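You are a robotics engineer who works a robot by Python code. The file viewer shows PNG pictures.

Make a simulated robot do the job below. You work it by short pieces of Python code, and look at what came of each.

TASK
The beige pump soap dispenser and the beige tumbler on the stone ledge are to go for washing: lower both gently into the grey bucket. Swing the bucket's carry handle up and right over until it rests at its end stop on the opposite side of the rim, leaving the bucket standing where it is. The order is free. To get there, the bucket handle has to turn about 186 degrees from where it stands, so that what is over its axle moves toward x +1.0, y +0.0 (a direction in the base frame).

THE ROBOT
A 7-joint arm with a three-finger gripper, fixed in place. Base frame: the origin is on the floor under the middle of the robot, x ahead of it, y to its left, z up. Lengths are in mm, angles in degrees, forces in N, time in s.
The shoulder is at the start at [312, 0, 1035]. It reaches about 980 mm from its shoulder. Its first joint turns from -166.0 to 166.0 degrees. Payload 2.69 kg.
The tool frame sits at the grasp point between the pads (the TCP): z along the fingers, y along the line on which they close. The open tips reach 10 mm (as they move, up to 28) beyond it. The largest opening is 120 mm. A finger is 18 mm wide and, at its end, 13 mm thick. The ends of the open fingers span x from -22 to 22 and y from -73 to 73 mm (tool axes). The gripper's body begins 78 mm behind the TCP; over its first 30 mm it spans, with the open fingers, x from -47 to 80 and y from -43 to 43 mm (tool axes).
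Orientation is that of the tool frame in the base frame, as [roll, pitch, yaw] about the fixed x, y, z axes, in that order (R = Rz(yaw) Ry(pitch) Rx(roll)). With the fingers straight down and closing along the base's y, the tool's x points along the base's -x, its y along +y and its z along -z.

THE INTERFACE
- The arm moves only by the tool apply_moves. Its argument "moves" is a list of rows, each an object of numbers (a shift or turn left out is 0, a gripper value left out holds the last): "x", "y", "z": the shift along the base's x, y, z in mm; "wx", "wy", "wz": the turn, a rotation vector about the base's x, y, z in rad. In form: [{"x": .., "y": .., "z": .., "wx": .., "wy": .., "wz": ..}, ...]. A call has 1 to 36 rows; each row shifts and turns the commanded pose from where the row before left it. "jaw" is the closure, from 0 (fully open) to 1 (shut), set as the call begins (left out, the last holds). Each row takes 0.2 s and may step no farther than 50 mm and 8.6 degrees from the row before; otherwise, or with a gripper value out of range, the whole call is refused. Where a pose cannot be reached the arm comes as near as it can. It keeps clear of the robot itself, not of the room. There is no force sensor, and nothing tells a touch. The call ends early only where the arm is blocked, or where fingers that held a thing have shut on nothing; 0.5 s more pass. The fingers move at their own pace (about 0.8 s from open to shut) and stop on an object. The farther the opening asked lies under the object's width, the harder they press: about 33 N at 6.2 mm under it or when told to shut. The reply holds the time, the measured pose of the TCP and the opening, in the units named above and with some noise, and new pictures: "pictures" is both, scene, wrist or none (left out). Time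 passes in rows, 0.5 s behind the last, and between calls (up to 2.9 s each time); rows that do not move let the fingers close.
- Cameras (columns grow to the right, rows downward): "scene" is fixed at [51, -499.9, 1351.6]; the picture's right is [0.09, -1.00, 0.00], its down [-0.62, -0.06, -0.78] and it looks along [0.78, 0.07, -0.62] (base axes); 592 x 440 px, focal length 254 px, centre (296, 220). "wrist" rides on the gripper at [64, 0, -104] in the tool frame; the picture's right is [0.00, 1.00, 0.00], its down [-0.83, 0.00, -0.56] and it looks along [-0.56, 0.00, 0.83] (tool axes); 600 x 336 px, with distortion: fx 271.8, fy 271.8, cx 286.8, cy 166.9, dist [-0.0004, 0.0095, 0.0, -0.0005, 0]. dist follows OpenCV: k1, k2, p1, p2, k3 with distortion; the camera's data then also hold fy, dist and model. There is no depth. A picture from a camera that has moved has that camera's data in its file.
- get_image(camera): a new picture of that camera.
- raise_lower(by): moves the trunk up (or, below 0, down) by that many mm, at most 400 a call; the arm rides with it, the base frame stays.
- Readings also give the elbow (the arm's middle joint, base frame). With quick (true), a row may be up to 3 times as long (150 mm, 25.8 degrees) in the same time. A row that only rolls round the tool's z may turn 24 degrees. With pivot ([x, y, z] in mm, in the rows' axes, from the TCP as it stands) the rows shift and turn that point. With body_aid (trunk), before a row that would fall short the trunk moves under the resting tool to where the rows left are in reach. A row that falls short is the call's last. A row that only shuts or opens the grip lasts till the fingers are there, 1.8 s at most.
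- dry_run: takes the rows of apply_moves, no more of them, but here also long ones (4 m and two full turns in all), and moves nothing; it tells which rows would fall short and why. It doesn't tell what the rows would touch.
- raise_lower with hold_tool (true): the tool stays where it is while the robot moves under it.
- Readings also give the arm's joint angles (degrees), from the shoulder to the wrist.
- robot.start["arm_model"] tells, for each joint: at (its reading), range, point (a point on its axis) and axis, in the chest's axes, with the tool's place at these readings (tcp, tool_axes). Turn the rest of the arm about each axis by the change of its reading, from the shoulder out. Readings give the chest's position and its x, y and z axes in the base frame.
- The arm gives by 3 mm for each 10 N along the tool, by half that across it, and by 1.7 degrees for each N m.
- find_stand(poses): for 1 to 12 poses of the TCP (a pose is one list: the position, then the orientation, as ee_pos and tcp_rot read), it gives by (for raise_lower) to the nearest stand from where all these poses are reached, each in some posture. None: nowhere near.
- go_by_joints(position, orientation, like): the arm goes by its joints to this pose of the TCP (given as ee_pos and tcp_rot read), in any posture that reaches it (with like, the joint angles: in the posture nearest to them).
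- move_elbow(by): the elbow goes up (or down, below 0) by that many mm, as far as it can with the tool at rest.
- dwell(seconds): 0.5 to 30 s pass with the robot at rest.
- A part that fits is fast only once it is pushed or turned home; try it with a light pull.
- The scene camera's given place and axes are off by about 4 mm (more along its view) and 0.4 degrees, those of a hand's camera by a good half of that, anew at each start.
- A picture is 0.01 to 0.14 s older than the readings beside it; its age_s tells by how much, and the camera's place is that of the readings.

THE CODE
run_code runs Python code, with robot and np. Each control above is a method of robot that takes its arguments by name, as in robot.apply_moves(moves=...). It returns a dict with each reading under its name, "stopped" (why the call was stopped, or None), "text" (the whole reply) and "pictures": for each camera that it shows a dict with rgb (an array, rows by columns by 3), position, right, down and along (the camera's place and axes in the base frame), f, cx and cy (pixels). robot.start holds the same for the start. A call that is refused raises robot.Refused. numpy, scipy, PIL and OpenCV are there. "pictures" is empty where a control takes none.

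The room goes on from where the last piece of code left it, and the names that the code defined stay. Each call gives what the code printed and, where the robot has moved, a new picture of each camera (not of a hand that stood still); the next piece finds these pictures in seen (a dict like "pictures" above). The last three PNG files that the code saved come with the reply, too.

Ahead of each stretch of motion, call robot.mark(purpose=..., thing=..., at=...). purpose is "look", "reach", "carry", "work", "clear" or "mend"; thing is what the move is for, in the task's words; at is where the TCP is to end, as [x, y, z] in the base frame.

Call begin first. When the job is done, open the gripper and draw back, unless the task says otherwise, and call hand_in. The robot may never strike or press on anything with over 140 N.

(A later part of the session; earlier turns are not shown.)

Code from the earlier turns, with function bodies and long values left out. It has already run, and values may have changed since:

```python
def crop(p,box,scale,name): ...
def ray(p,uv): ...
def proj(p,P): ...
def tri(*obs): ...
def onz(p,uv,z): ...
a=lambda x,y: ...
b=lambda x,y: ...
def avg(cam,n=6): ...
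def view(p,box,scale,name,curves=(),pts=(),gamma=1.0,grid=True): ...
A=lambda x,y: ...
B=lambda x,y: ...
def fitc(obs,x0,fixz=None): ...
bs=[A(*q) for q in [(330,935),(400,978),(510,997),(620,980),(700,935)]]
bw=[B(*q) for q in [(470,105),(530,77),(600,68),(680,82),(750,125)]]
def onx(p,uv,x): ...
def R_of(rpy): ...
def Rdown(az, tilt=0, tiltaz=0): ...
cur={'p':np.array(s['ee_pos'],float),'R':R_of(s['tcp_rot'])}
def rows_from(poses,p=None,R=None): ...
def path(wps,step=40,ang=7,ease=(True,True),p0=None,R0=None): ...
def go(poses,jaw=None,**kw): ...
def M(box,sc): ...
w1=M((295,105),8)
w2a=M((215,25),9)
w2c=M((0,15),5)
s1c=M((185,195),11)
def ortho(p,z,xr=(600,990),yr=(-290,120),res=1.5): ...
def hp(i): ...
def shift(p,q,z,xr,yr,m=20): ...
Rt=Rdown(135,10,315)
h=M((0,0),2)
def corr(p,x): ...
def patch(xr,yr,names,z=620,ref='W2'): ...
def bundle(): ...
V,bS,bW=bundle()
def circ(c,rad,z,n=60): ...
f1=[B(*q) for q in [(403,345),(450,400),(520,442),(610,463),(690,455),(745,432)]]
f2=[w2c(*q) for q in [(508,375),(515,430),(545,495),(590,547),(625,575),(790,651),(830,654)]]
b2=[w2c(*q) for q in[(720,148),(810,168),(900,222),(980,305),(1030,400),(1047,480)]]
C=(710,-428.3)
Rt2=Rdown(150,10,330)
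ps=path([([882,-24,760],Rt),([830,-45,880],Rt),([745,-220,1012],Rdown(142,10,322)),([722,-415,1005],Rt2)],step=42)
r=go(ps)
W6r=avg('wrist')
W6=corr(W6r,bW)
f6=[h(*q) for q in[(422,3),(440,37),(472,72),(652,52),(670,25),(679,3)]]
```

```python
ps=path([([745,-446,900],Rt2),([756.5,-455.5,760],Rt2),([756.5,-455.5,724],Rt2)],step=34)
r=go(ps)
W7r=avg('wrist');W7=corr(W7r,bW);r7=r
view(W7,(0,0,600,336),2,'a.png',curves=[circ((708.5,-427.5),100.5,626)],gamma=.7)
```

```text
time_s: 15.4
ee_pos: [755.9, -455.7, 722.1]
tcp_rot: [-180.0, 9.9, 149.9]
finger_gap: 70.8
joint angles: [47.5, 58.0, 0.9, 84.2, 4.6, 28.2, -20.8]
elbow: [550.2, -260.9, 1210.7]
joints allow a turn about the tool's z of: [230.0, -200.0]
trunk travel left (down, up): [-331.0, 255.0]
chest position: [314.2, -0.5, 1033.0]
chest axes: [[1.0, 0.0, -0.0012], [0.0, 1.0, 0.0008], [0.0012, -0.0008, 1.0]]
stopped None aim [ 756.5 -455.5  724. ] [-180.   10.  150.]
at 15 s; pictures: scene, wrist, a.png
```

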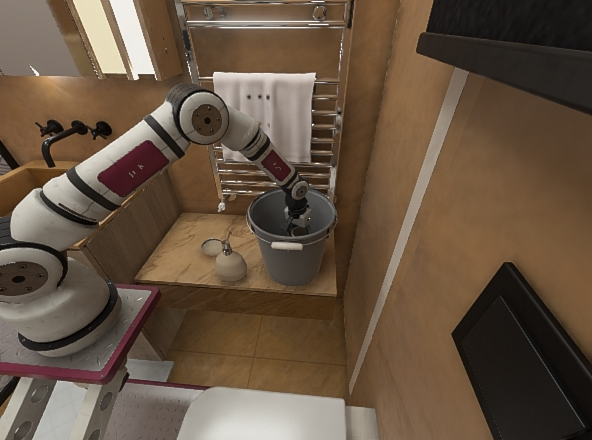

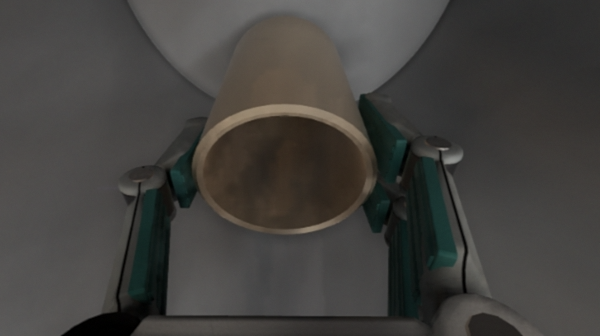

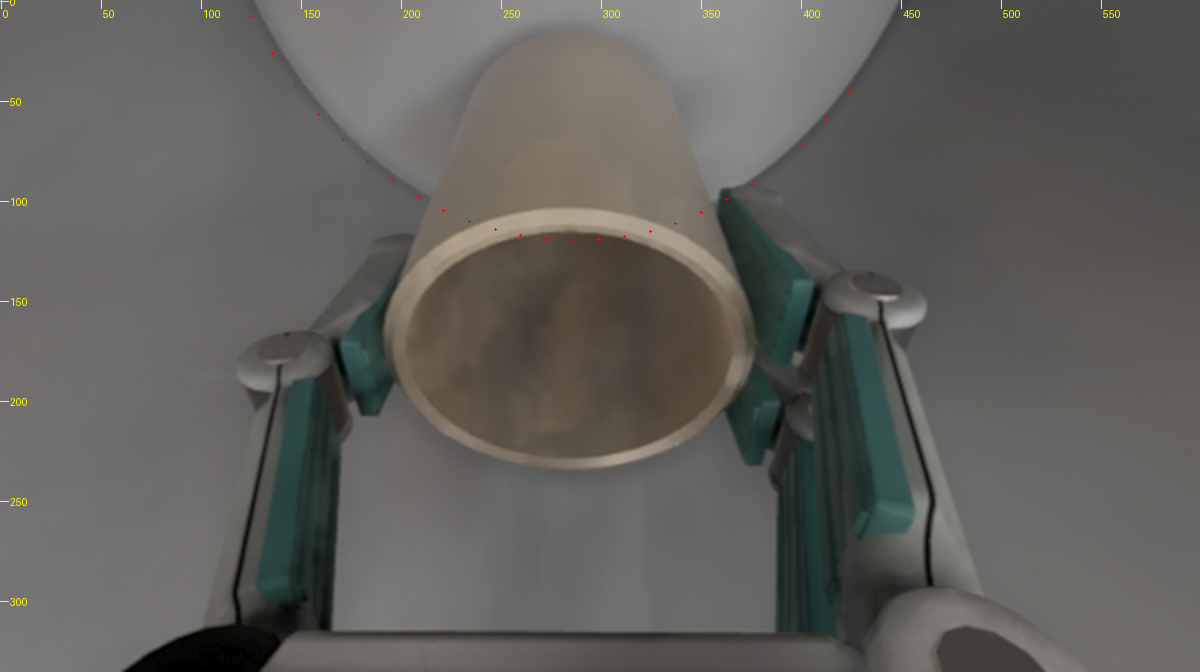

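```python
from scipy.ndimage import map_coordinates,gaussian_filter
def edges(p,c,rad,z,angs,w=6,sign=-1,sig=.7):
    g=gaussian_filter(p['rgb'].astype(float).mean(2),sig);out=[]
    for t in np.radians(angs):
        rr=np.linspace(rad-w,rad+w,121);uv=proj(p,np.c_[c[0]+rr*np.cos(t),c[1]+rr*np.sin(t),np.full(121,z)])
        if uv.min()<0 or uv[:,0].max()>g.shape[1]-1 or uv[:,1].max()>g.shape[0]-1: continue
        v=map_coordinates(g,[uv[:,1],uv[:,0]],order=3);k=np.argmax(sign*np.gradient(v) if sign else abs(np.gradient(v)))
        if 2<k<118: out.append(tuple(uv[k]))
    return out
c0=(708.5,-427.5)
f7=[q for q in edges(W7,c0,100,625,np.arange(-130,70,5)) if q[0]<205 or (q[0]>375 and q[1]<85)]
f6=[q for q in edges(W6,c0,101,625,np.arange(-130,70,5)) if q[0]<233 or q[0]>327]
f1=[q for q in edges(V['W1'],c0,101,625,np.arange(-80,30,8),w=8)]
f2=[q for q in edges(V['W2'],c0,101,625,np.arange(-110,-60,6),w=8) if 90<q[1]<127]
print(len(f7),len(f6),len(f1),len(f2))
print(fitc([(W6,f6),(W7,f7)],[710,-428,100,622]))
print(fitc([(V['W1'],f1),(V['W2'],f2),(W6,f6),(W7,f7)],[710,-428,100,622]))
for z in(620,623,626,629):print(z,fitc([(W7,f7)],[710,-428,100],z)[0],fitc([(W6,f6)],[710,-428,100],z)[0])
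```

```text
15 10 14 7
(array([ 710.9, -428.8,  103.1,  614.7]), array([ 0.5,  0.5,  0.7,  0.8,  0.8,  0.7, -0.5, -0.7, -0.9, -1.2, -0.6,
       -0.6, -0.5, -0.5, -0.5, -0.4, -0.6, -0.5,  0.4,  0.3,  0.4,  0.4,
        0.5,  0.5,  0.6]))
(array([ 714. , -430.8,  100.1,  618.8]), array([ 5.7, -0. ,  0.1,  0.1,  0.2, -0.2,  0.4, -0.7,  0.1,  0.5,  0.5,
        0.7,  0.6,  0.4,  1.4,  1.6,  1.2,  1.3,  0.8,  0.9,  0.3,  1. ,
        0.6,  0.5,  0.3, -0. , -0.4, -0.5, -0.4, -0.2, -0.1, -0.8, -1.2,
       -1.5, -1.8, -2.1, -2.3, -2.8, -2.9, -1.3, -1. , -0.6, -0.2,  0.2,
        0.6,  1. ]))
620 [ 710.4 -427.9  100.4] [ 711.2 -429.7  101.2]
623 [ 710.  -427.7   98.9] [ 710.8 -429.3  100.6]
626 [ 709.6 -427.5   97.3] [ 710.5 -429.    99.9]
629 [ 709.3 -427.3   95.7] [ 710.1 -428.6   99.3]
at 15 s; pictures: none, as the robot has not moved
```

```python
ps=[(np.array([757.5,-456,z]),Rt2) for z in(718,713,709.5,707.5,706)]
r=go(ps)
W8r=avg('wrist');W8=corr(W8r,bW);r8=r
view(W8,(100,0,480,260),3,'a.png',curves=[circ((710.3,-427.8),100,621)],gamma=.7)
view(W7,(100,0,480,260),3,'b.png',gamma=.7)
```

```text
time_s: 16.6
ee_pos: [756.7, -456.5, 707.4]
tcp_rot: [-180.0, 10.0, 149.9]
finger_gap: 70.8
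joint angles: [47.5, 59.8, 1.0, 83.5, 4.6, 27.1, -20.9]
elbow: [554.3, -264.5, 1197.1]
joints allow a turn about the tool's z of: [230.0, -200.0]
trunk travel left (down, up): [-331.0, 255.0]
chest position: [314.1, -0.4, 1033.1]
chest axes: [[1.0, 0.0, -0.001], [0.0, 1.0, 0.0007], [0.001, -0.0007, 1.0]]
stopped None aim [ 757.5 -456.   706. ] [-180.   10.  150.]
at 17 s; pictures: scene, wrist, a.png, b.png
```

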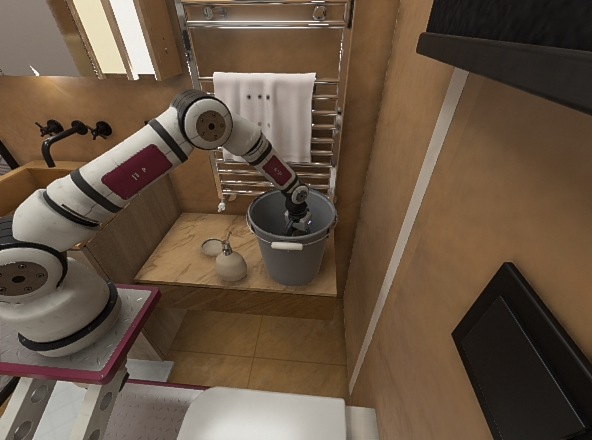

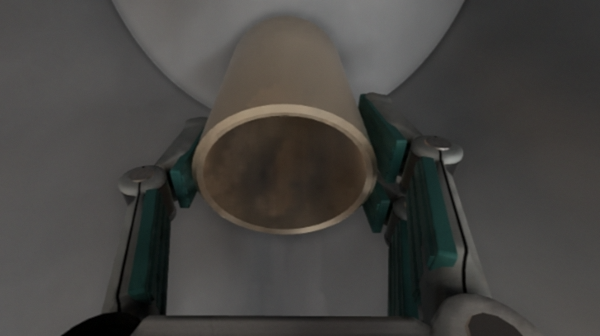

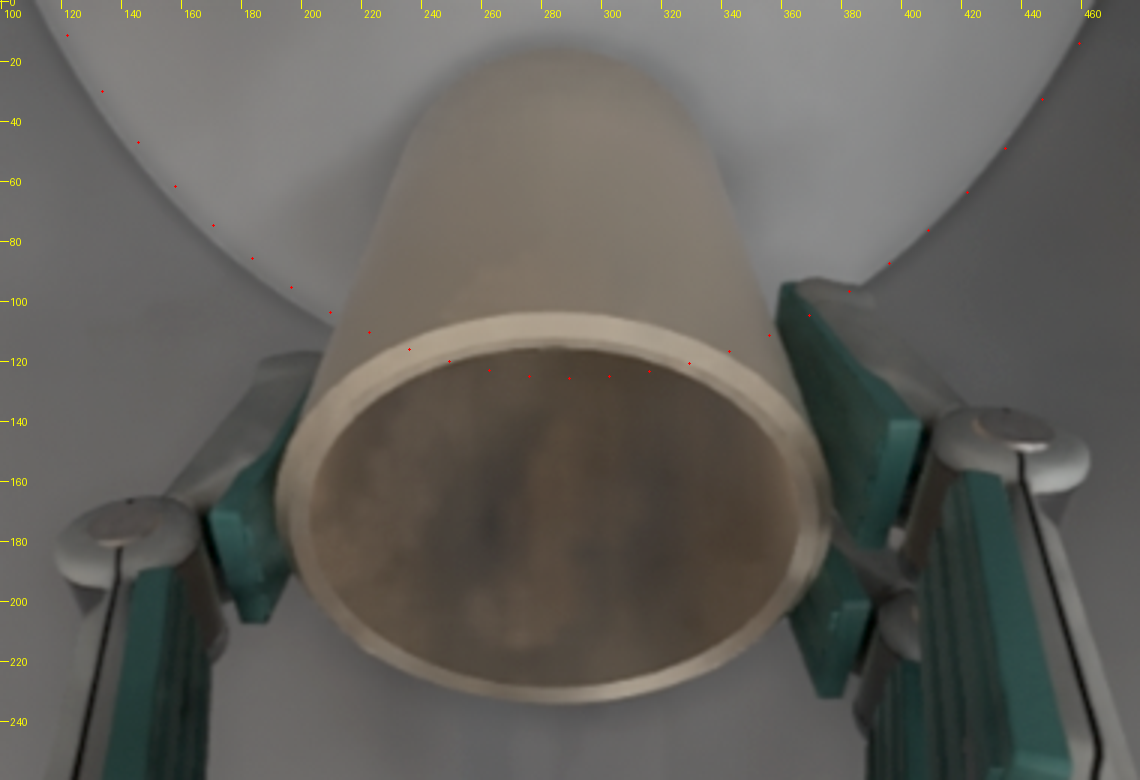

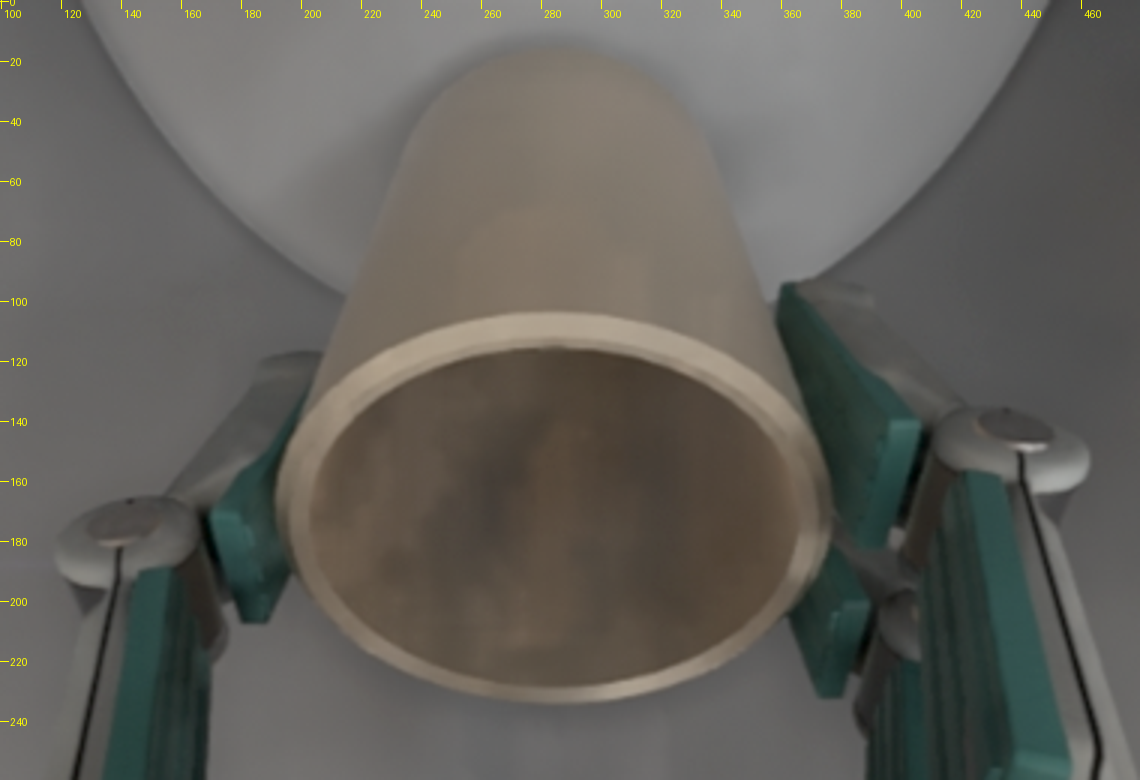

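```python
robot.mark(purpose='clear',thing='beige tumbler',at=[715,-415,930])
ps=[(cur['p'],cur['R'])]*3+path([([756,-455,765],Rt2),([715,-415,930],Rdown(160,5,340))],step=38)
r=go(ps,jaw=0.25)
W9r=avg('wrist');W9=corr(W9r,bW);r9=r
view(W9,(0,0,600,336),2,'a.png',curves=[circ((710.3,-428.5),100,622),circ((757.5,-456),36.4,723),circ(C,136.6,878)],gamma=.7)
```

```text
time_s: 19.7
ee_pos: [712.5, -417.2, 931.5]
tcp_rot: [-179.9, 5.0, 160.2]
finger_gap: 90.6
joint angles: [48.6, 33.9, 2.2, 91.6, 1.3, 49.8, -27.8]
elbow: [478.0, -188.6, 1339.7]
joints allow a turn about the tool's z of: [240.0, -190.0]
trunk travel left (down, up): [-331.0, 255.0]
chest position: [314.1, -0.3, 1033.0]
chest axes: [[1.0, 0.0, -0.0011], [0.0, 1.0, 0.0006], [0.0011, -0.0006, 1.0]]
stopped None aim [ 715. -415.  930.] [180.   5. 160.]
at 20 s; pictures: scene, wrist, a.png
```

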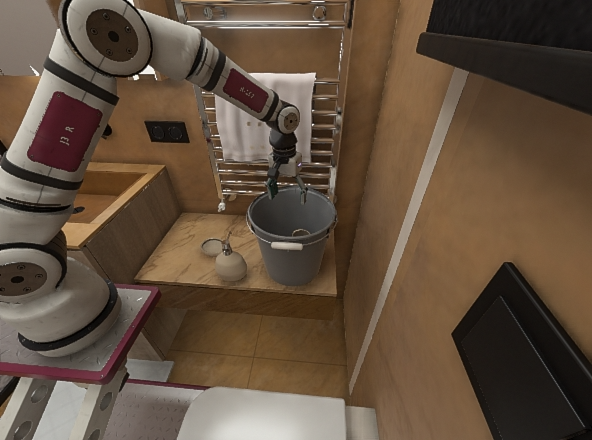

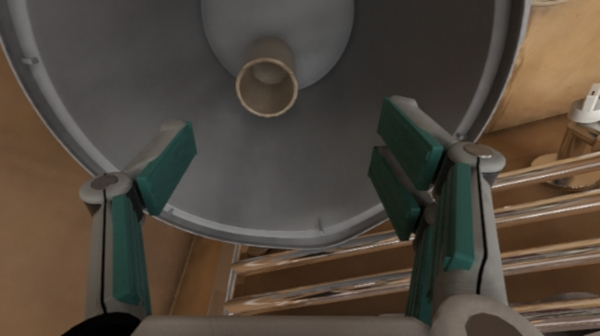

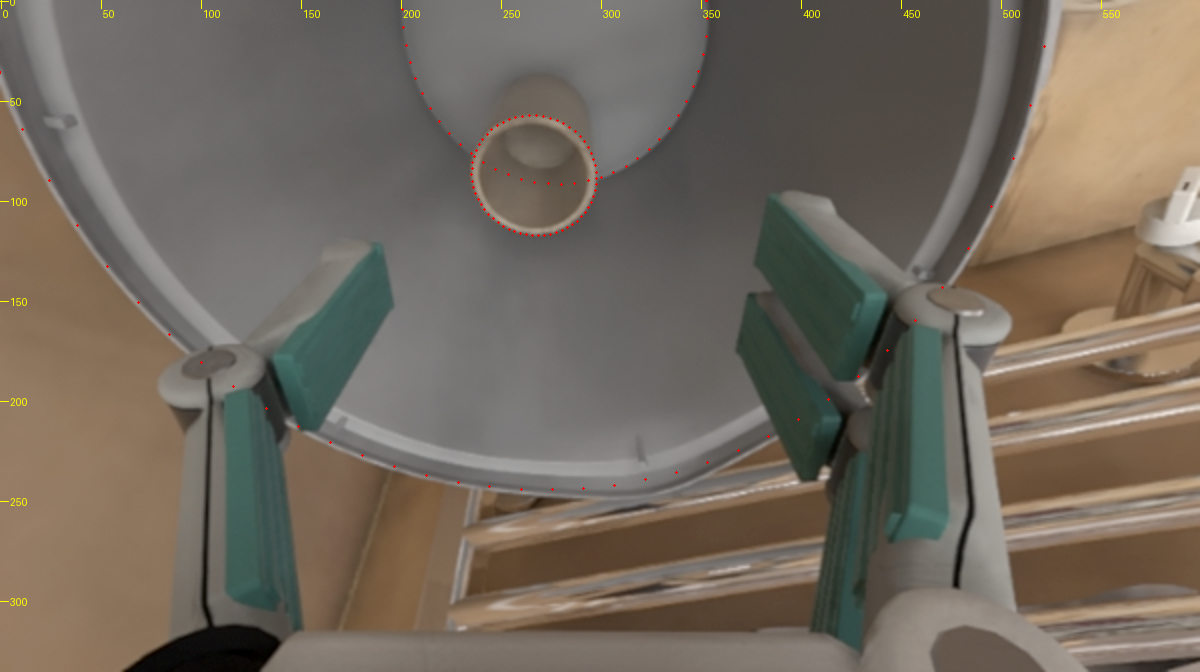

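```python
print(tri((V['S'],s1c(440,522)),(V['W1'],w1(312,468)),(V['W2'],w2a(336,580))))
hd=[w2a(*q) for q in[(249,575),(275,632),(335,656),(398,632),(423,580),(335,507)]]
bd=[w2a(*q) for q in[(103,380),(135,265),(230,168),(400,124),(560,160),(665,250),(700,360)]]
for z in(775,780,785):print('head',fitc([(V['W2'],hd)],[640,-215,12],z))
for z in(640,650,660):print('body',fitc([(V['W2'],bd)],[640,-215,50],z))
D=(640,-215.5)
cs=[circ(D,55,648),circ(D,16,724,20),circ(D,16,748,20),circ(D,12,780,20)]
view(V['S'],(200,225,260,290),14,'a.png',curves=cs,gamma=.8)
view(V['W1'],(295,105,365,190),11,'b.png',curves=cs,gamma=.8)
view(V['W2'],(215,25,305,140),8,'c.png',curves=cs,gamma=.8)
```

```text
(array([ 640.7, -215.6,  781.3]), [1.4, 2.7, 1.4])
head (array([ 642. , -215.6,   12.3]), array([ 0.7,  0.2, -0.7, -0.3,  1.1, -0.9]))
head (array([ 640.4, -214.9,   12.1]), array([ 0.7,  0.2, -0.7, -0.3,  1.1, -0.9]))
head (array([ 638.8, -214.3,   11.9]), array([ 0.7,  0.2, -0.7, -0.3,  1.1, -0.9]))
body (array([ 659.5, -216.3,   62.1]), array([-0. ,  0.7, -0.3, -1.3,  0.7,  1.8, -1.4]))
body (array([ 656.8, -215.3,   60.8]), array([-0. ,  0.6, -0.3, -1.3,  0.7,  1.7, -1.4]))
body (array([ 654.1, -214.2,   59.6]), array([-0. ,  0.6, -0.3, -1.3,  0.6,  1.7, -1.4]))
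at 20 s; pictures: a.png, b.png, c.png
```

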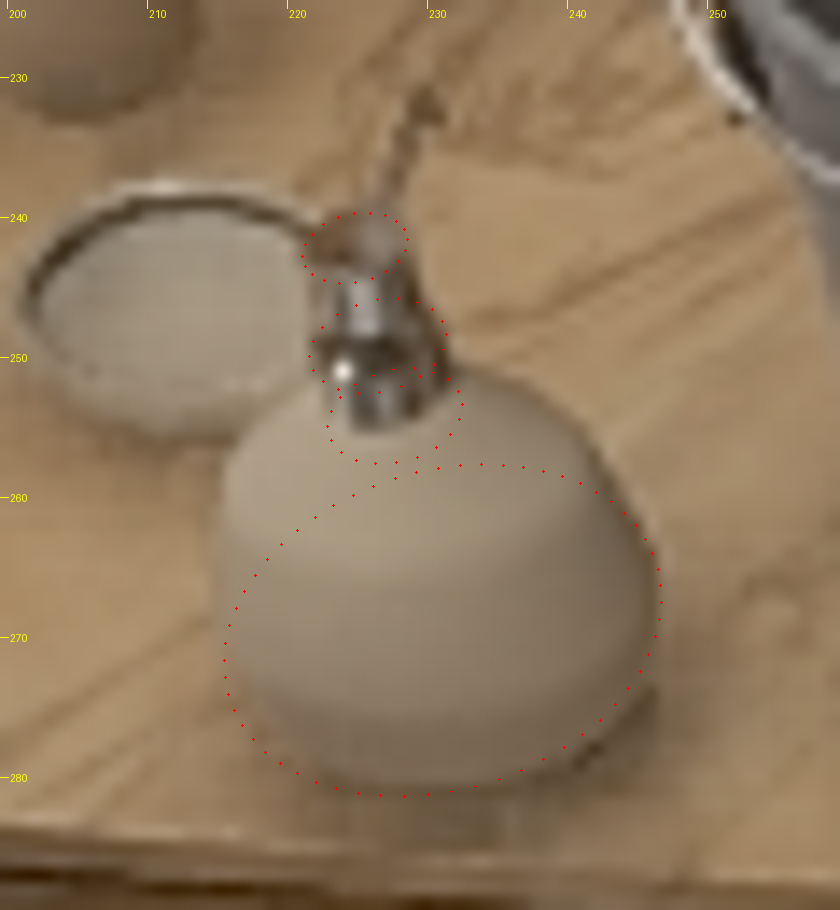

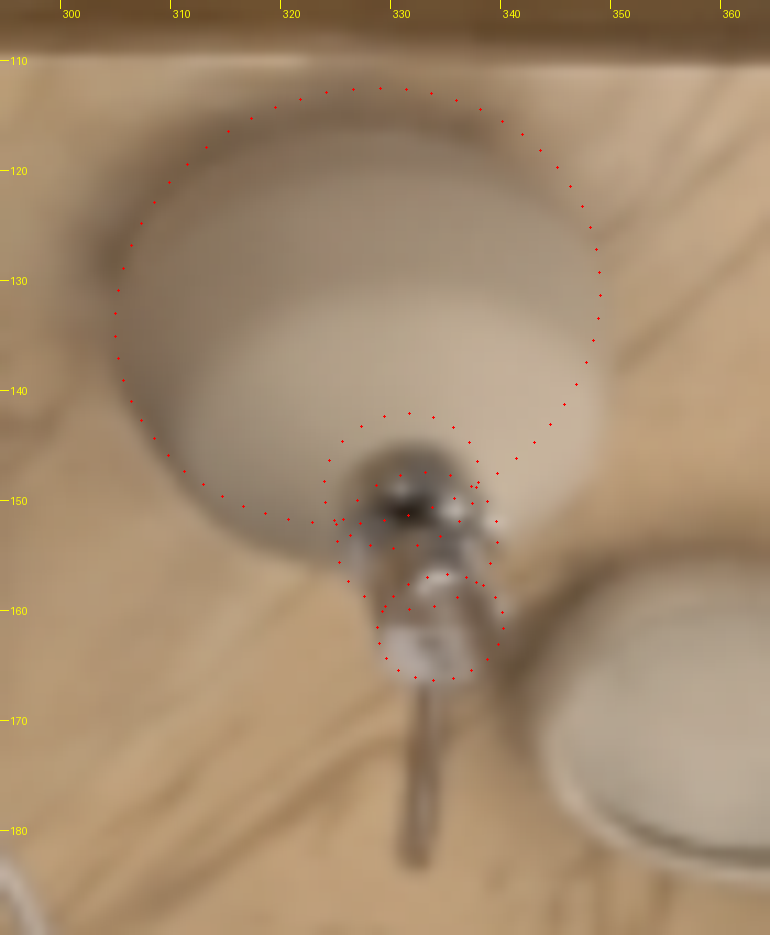

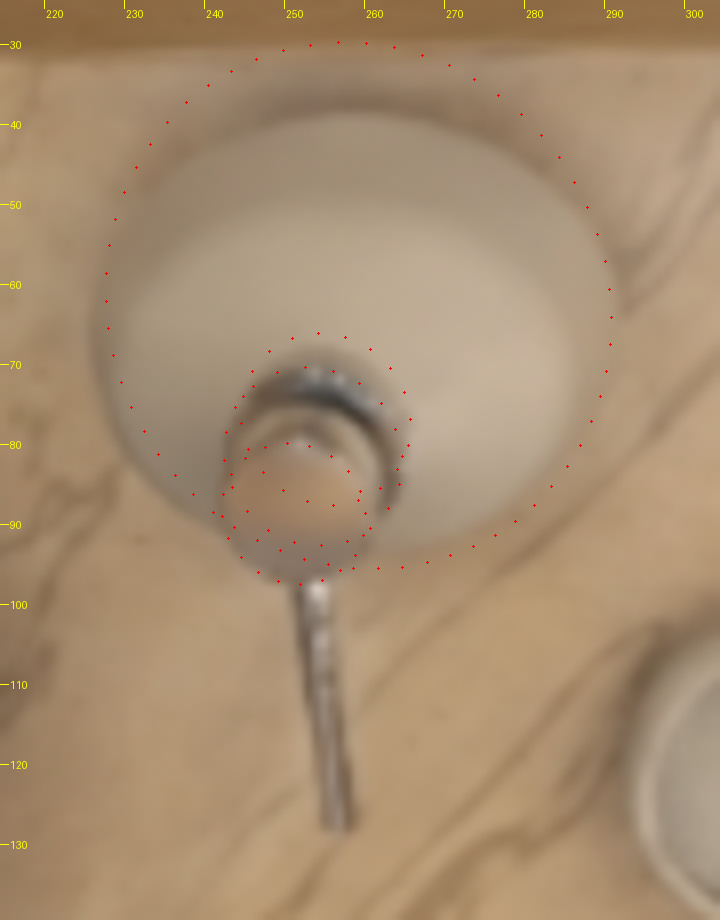

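```python
robot.mark(purpose='reach',thing='beige pump soap dispenser',at=[641,-215,757])
Rd=Rdown(182)
ps=path([([660,-270,940],Rdown(176)),([642,-218,890],Rd),([641,-215.3,835],Rd)],step=38)
r=go(ps,jaw=0.55)
W10r=avg('wrist');W10=corr(W10r,bW);r10=r
D=(641,-215.3)
cs=[circ(D,14,728,20),circ(D,14,750,20),circ(D,12,781,20)]
view(W10,(190,0,390,190),6,'a.png',curves=cs,gamma=.8)
```

```text
time_s: 23.0
ee_pos: [641.3, -217.1, 834.6]
tcp_rot: [179.8, -0.1, -177.9]
finger_gap: 54.0
joint angles: [38.5, 26.1, 5.9, 128.1, -5.5, 26.1, -30.3]
elbow: [473.9, -125.7, 1370.3]
joints allow a turn about the tool's z of: [270.0, -200.0]
trunk travel left (down, up): [-331.0, 255.0]
chest position: [314.0, 0.0, 1033.1]
chest axes: [[1.0, 0.0, -0.001], [0.0, 1.0, 0.0003], [0.001, -0.0003, 1.0]]
stopped None aim [ 641.  -215.3  835. ] [ 180.    0. -178.]
at 23 s; pictures: scene, wrist, a.png
```

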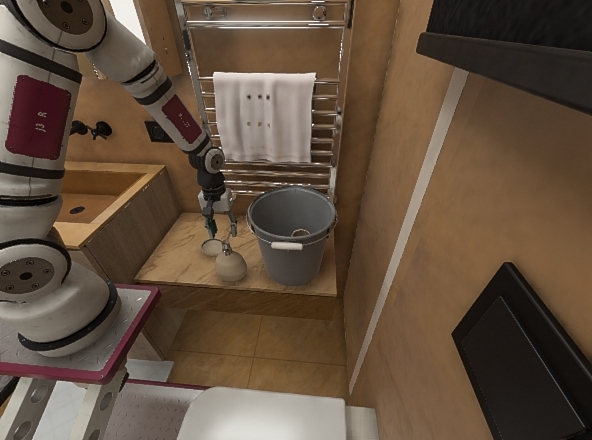

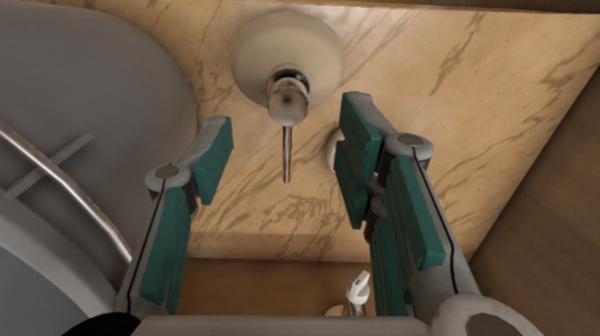

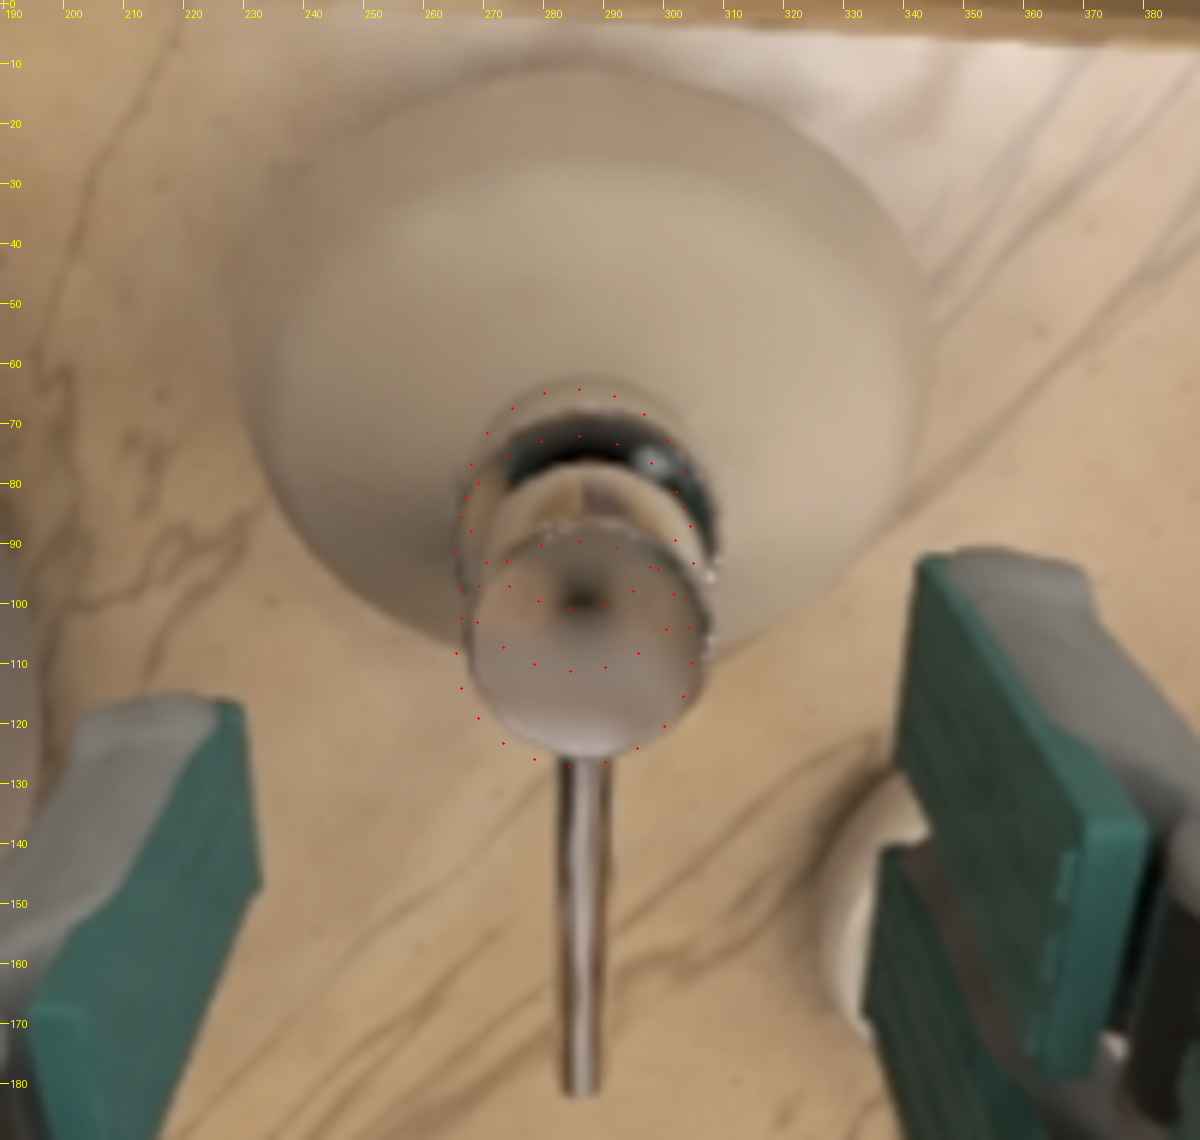

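```python
r=go(path([([640.2,-213.3,759.5],Rd)],step=28))
W11=corr(avg('wrist',3),bW)
D=(640.2,-214.2)
cs=[circ(D,14.3,730,20),circ(D,14.3,752,20),circ(D,12,781,20)]
view(W11,(150,0,420,260),4,'a.png',curves=cs,gamma=.8)
view(corr(avg('scene',3),bS),(190,200,270,290),10,'b.png',gamma=.8)
```

```text
time_s: 24.3
ee_pos: [640.1, -211.9, 760.1]
tcp_rot: [179.8, -0.1, -177.9]
finger_gap: 54.0
joint angles: [36.0, 37.0, 3.3, 128.6, -7.2, 14.7, -28.5]
elbow: [528.7, -155.6, 1322.3]
joints allow a turn about the tool's z of: [270.0, -200.0]
trunk travel left (down, up): [-331.0, 255.0]
chest position: [314.1, 0.0, 1033.1]
chest axes: [[1.0, 0.0, -0.0011], [0.0, 1.0, 0.0003], [0.0011, -0.0003, 1.0]]
stopped None aim [ 640.2 -213.3  759.5] [ 180.    0. -178.]
at 24 s; pictures: scene, wrist, a.png, b.png
```

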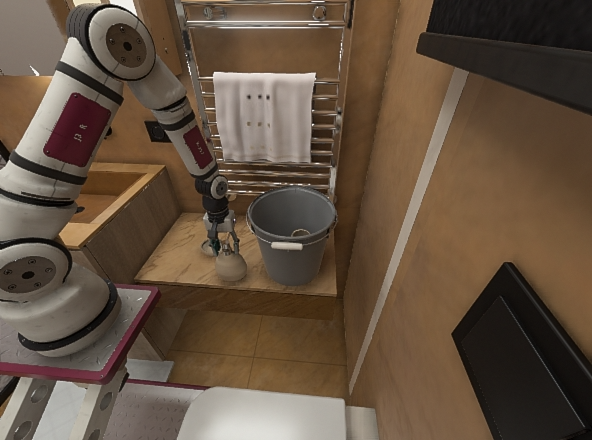

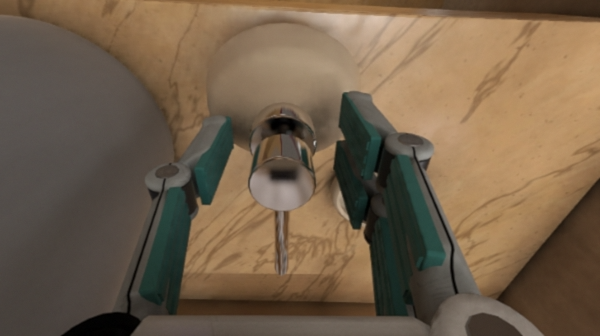

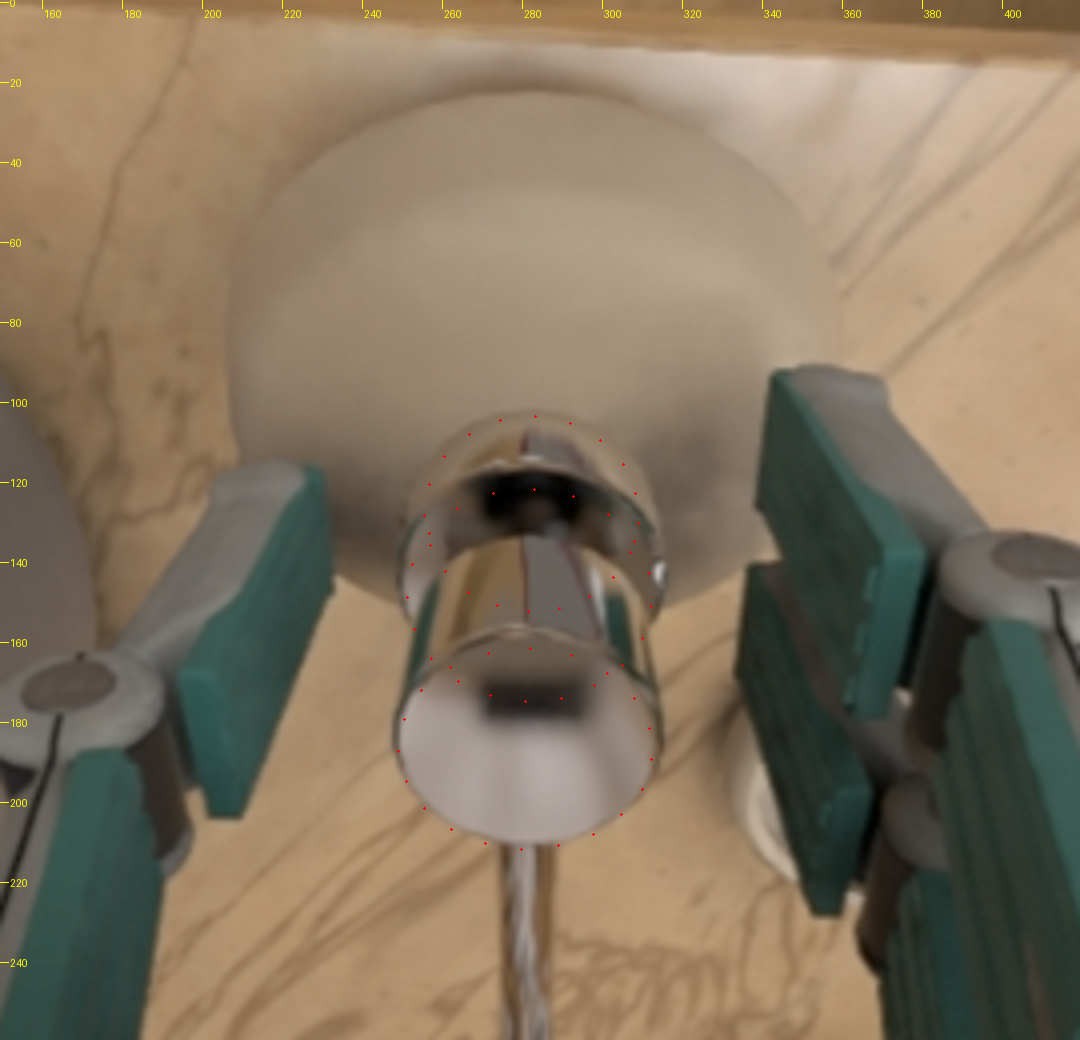

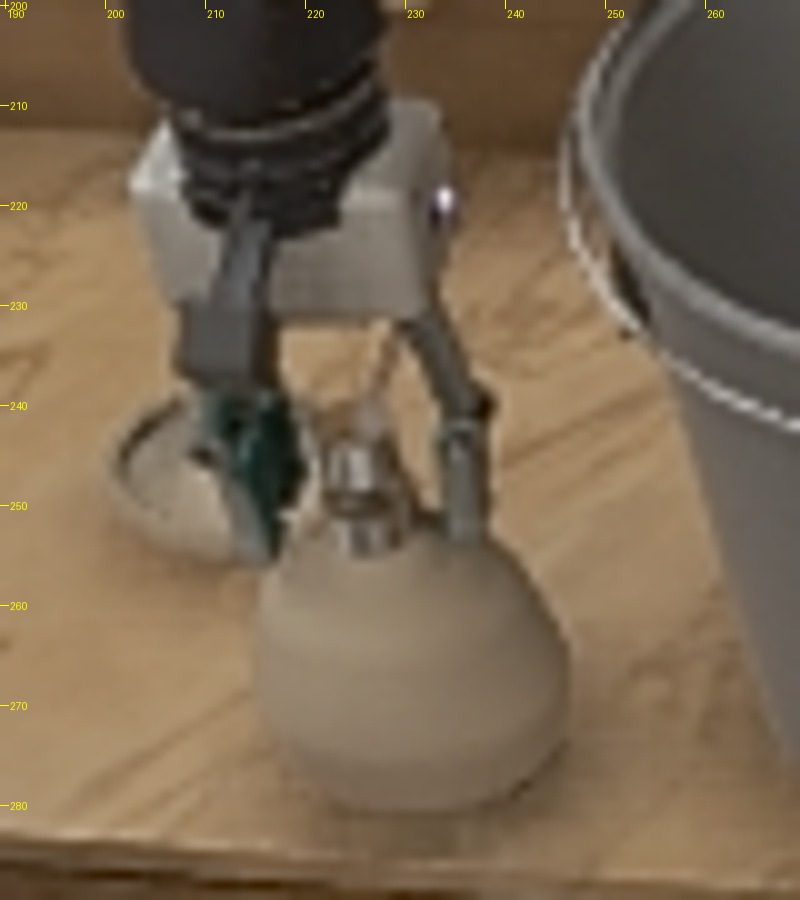

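```python
r=go([(cur['p']+[0,-1,-.7],Rd),(cur['p']+[0,-1,-.7],Rd)],jaw=0.85);rgraspD=r
W12=corr(avg('wrist',3),bW)
view(W12,(150,0,420,260),4,'a.png',curves=cs,gamma=.8)
```

```text
time_s: 25.0
ee_pos: [639.8, -213.4, 760.4]
tcp_rot: [-180.0, -0.1, -178.0]
finger_gap: 31.1
joint angles: [35.7, 36.7, 3.0, 128.7, -7.3, 14.8, -28.3]
elbow: [528.2, -153.9, 1324.6]
joints allow a turn about the tool's z of: [270.0, -200.0]
trunk travel left (down, up): [-331.0, 255.0]
chest position: [313.8, 0.1, 1033.2]
chest axes: [[1.0, 0.0, -0.0008], [0.0, 1.0, 0.0002], [0.0008, -0.0002, 1.0]]
stopped None aim [ 640.2 -214.3  758.8] [ 180.    0. -178.]
at 25 s; pictures: scene, wrist, a.png
```

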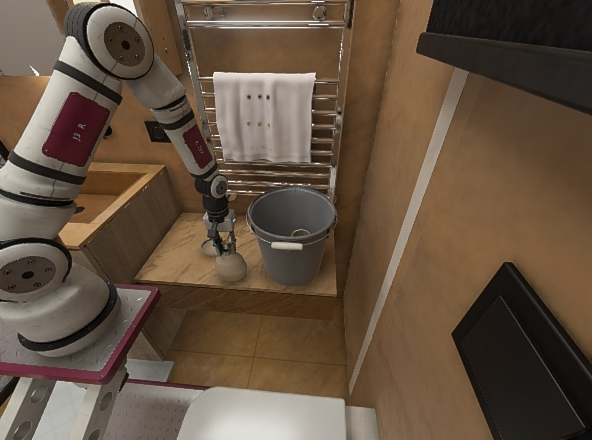

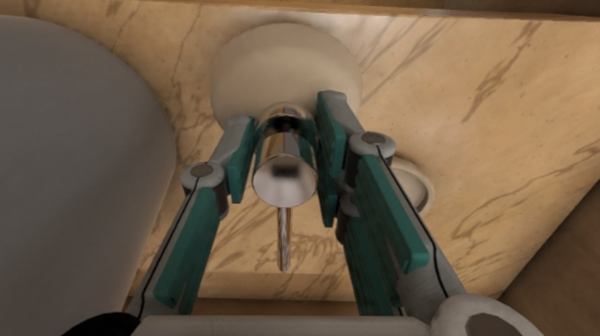

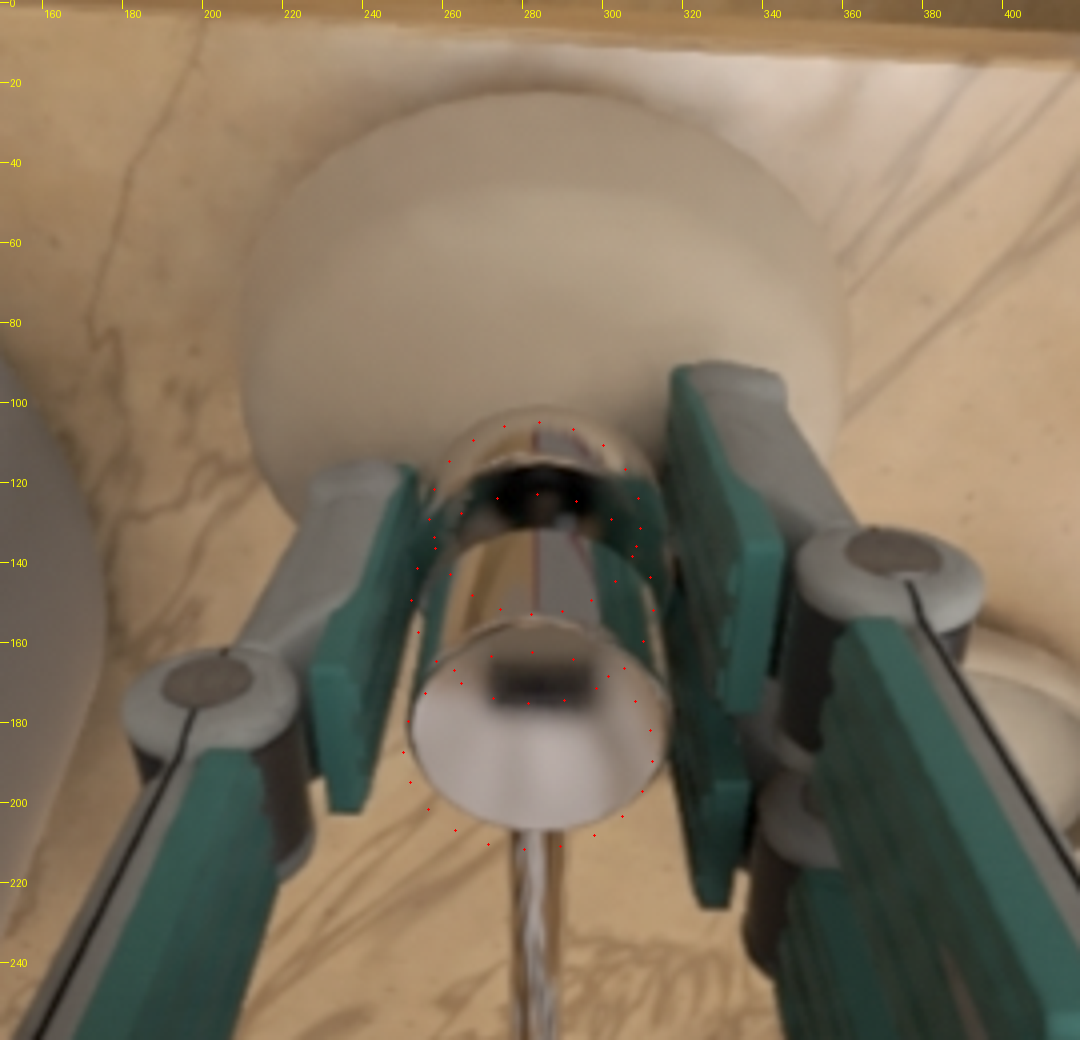

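```python
robot.mark(purpose='carry',thing='beige pump soap dispenser',at=[676,-408,764])
r=go(path([([639,-212,815],Rd)],step=22))
W13=corr(avg('wrist',3),bW)
view(W13,(150,0,420,260),4,'a.png',gamma=.8)
```

```text
time_s: 26.5
ee_pos: [639.2, -211.3, 813.7]
tcp_rot: [179.7, -0.1, -177.9]
finger_gap: 31.1
joint angles: [37.6, 28.8, 5.2, 129.0, -6.1, 22.6, -29.4]
elbow: [493.5, -130.8, 1359.1]
joints allow a turn about the tool's z of: [270.0, -200.0]
trunk travel left (down, up): [-331.0, 255.0]
chest position: [314.2, -0.1, 1033.0]
chest axes: [[1.0, 0.0, -0.0012], [0.0, 1.0, 0.0004], [0.0012, -0.0004, 1.0]]
stopped None aim [ 639. -212.  815.] [ 180.    0. -178.]
at 27 s; pictures: scene, wrist, a.png
```

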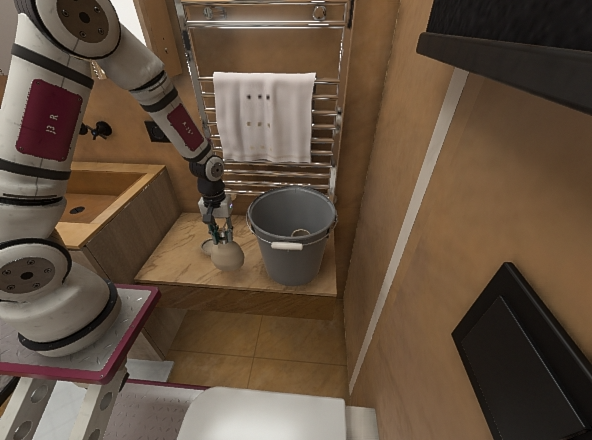

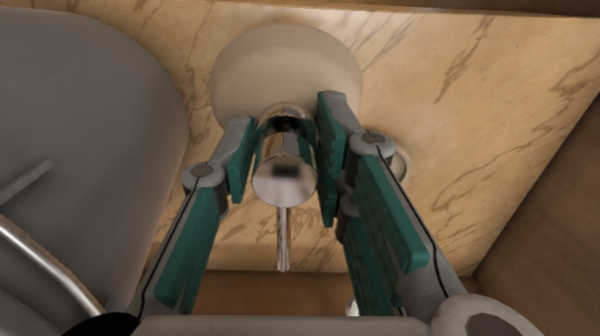

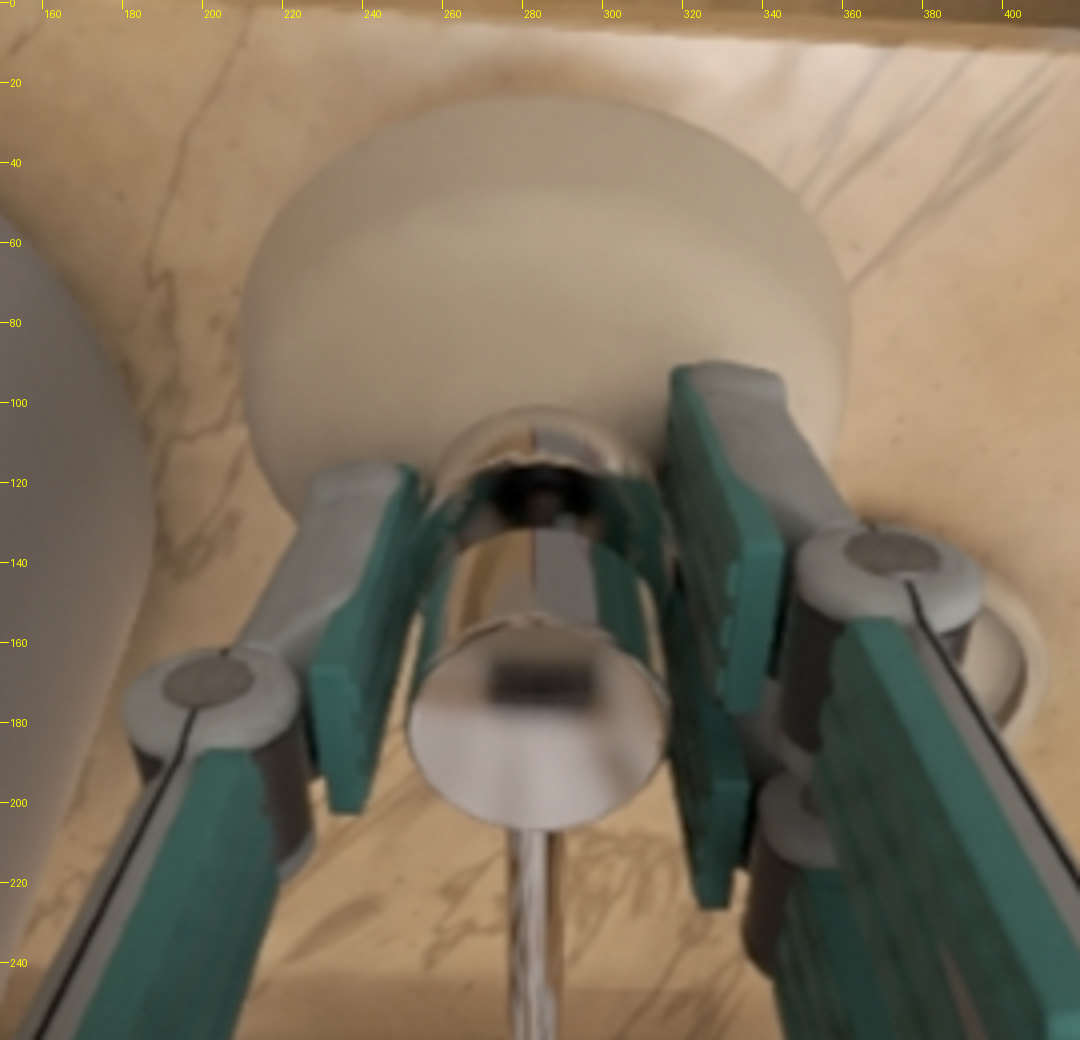

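```python
Cb=np.array([710.3,-428.5]);T=np.array([757.5,-456])
def ell(c,az,z=650,a_=44,b_=56.5):
    t=np.linspace(0,2*np.pi,72,endpoint=False);u=np.array([np.cos(np.radians(az)),np.sin(np.radians(az))]);v=np.array([-u[1],u[0]])
    E=np.array(c)[:2]+np.outer(a_*np.cos(t),u)+np.outer(b_*np.sin(t),v);return np.c_[E,np.full(72,z)]
def marg(c,az):
    E=ell(c,az)[:,:2];return min(102-np.linalg.norm(E-Cb,axis=1).max(),np.linalg.norm(E-T,axis=1).min()-36.5)
best=max(((marg((x,y),295),x,y) for x in np.arange(660,700,1.) for y in np.arange(-430,-385,1.)));print(best)
PD=np.array(best[1:]);Rp=Rdown(295)
ps=path([([636,-205,990],Rdown(208)),([648,-270,1062],Rdown(228)),([PD[0]+2,PD[1]+8,1055],Rdown(260)),([PD[0]+3,PD[1]-2,970],Rdown(283)),([*PD,890],Rp)],step=36,ang=7)
print(len(ps),robot.dry_run(moves=rows_from(ps))['text'])
print(min(min(np.hypot(np.linalg.norm(ell(p,R.as_euler('xyz',degrees=True)[2])[:,:2]-Cb,axis=1)-138,p[2]-dz-878).min() for dz in(60,80,100,120,142)) for p,R in ps))
r=go(ps)
W14r=avg('wrist');W14=corr(W14r,bW)
view(W14,(0,0,600,336),2,'a.png',curves=[circ(Cb,100,622),circ(T,36.4,723),circ(C,136.6,878)],gamma=.7)
```

```text
(np.float64(13.368374049319755), np.float64(686.0), np.float64(-392.0))
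20 every row is in reach
27.50950359690937
time_s: 31.0
ee_pos: [685.1, -392.4, 891.2]
tcp_rot: [-179.9, 0.2, -65.0]
finger_gap: 31.1
joint angles: [61.7, 36.8, 21.4, 97.0, -16.4, 49.4, -148.4]
elbow: [451.8, -226.6, 1325.1]
joints allow a turn about the tool's z of: [360.0, -60.0]
trunk travel left (down, up): [-331.0, 255.0]
chest position: [313.3, -0.8, 1034.0]
chest axes: [[1.0, 0.0, -0.0012], [0.0, 1.0, 0.0008], [0.0012, -0.0008, 1.0]]
stopped None aim [ 686. -392.  890.] [-180.    0.  -65.]
at 31 s; pictures: scene, wrist, a.png
```

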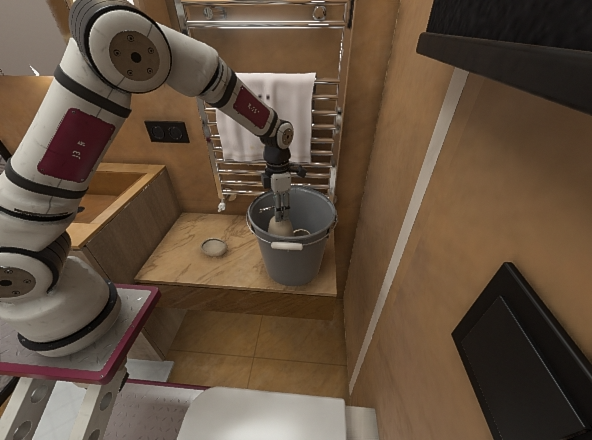

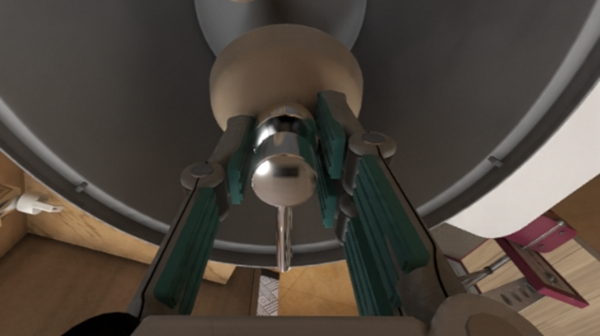

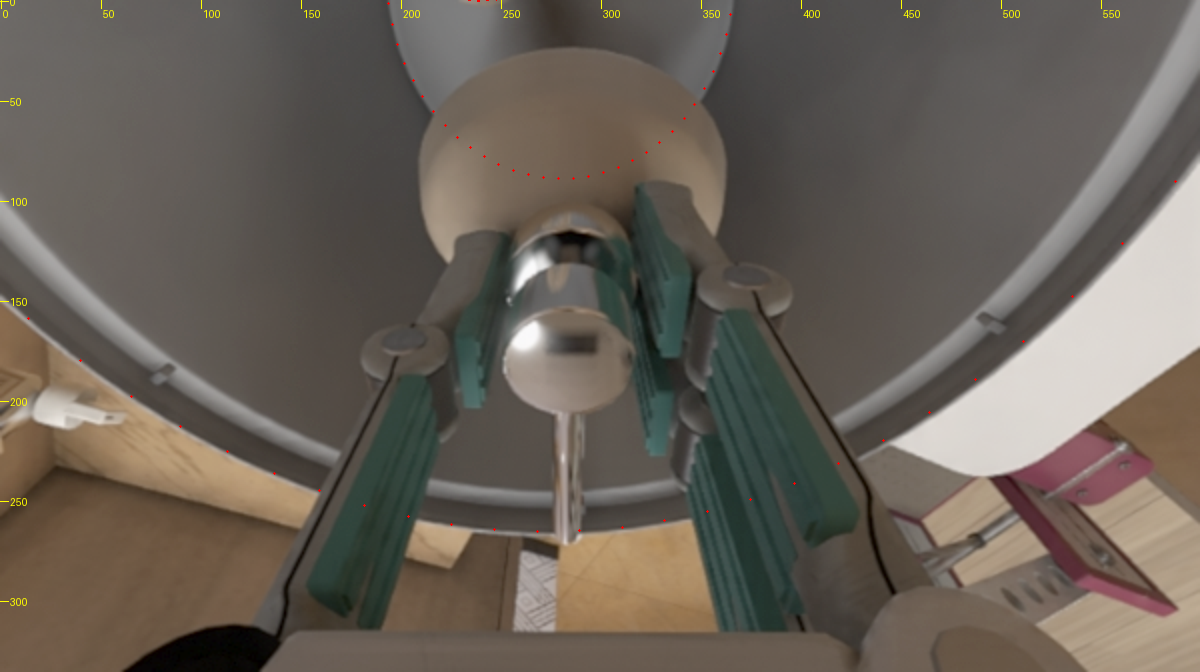

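```python
ps=[(np.array([PD[0]+.5,PD[1]-.5,z]),Rp) for z in(881,862,838,814,795,782,774,769,766,764,762.5)]
r=go(ps)
W15=corr(avg('wrist'),bW)
view(W15,(0,0,600,336),2,'a.png',curves=[circ(Cb,100,622),circ(T,36.4,723)],gamma=.7)
```

```text
time_s: 33.5
ee_pos: [685.8, -392.8, 766.6]
tcp_rot: [180.0, 0.3, -65.1]
finger_gap: 31.1
joint angles: [58.5, 49.1, 16.9, 98.2, -21.6, 36.2, -144.4]
elbow: [487.8, -267.4, 1265.1]
joints allow a turn about the tool's z of: [360.0, -60.0]
trunk travel left (down, up): [-331.0, 255.0]
chest position: [313.0, -0.7, 1034.1]
chest axes: [[1.0, 0.0, -0.001], [0.0, 1.0, 0.0007], [0.001, -0.0007, 1.0]]
stopped None aim [ 686.5 -392.5  762.5] [180.   0. -65.]
at 34 s; pictures: scene, wrist, a.png
```

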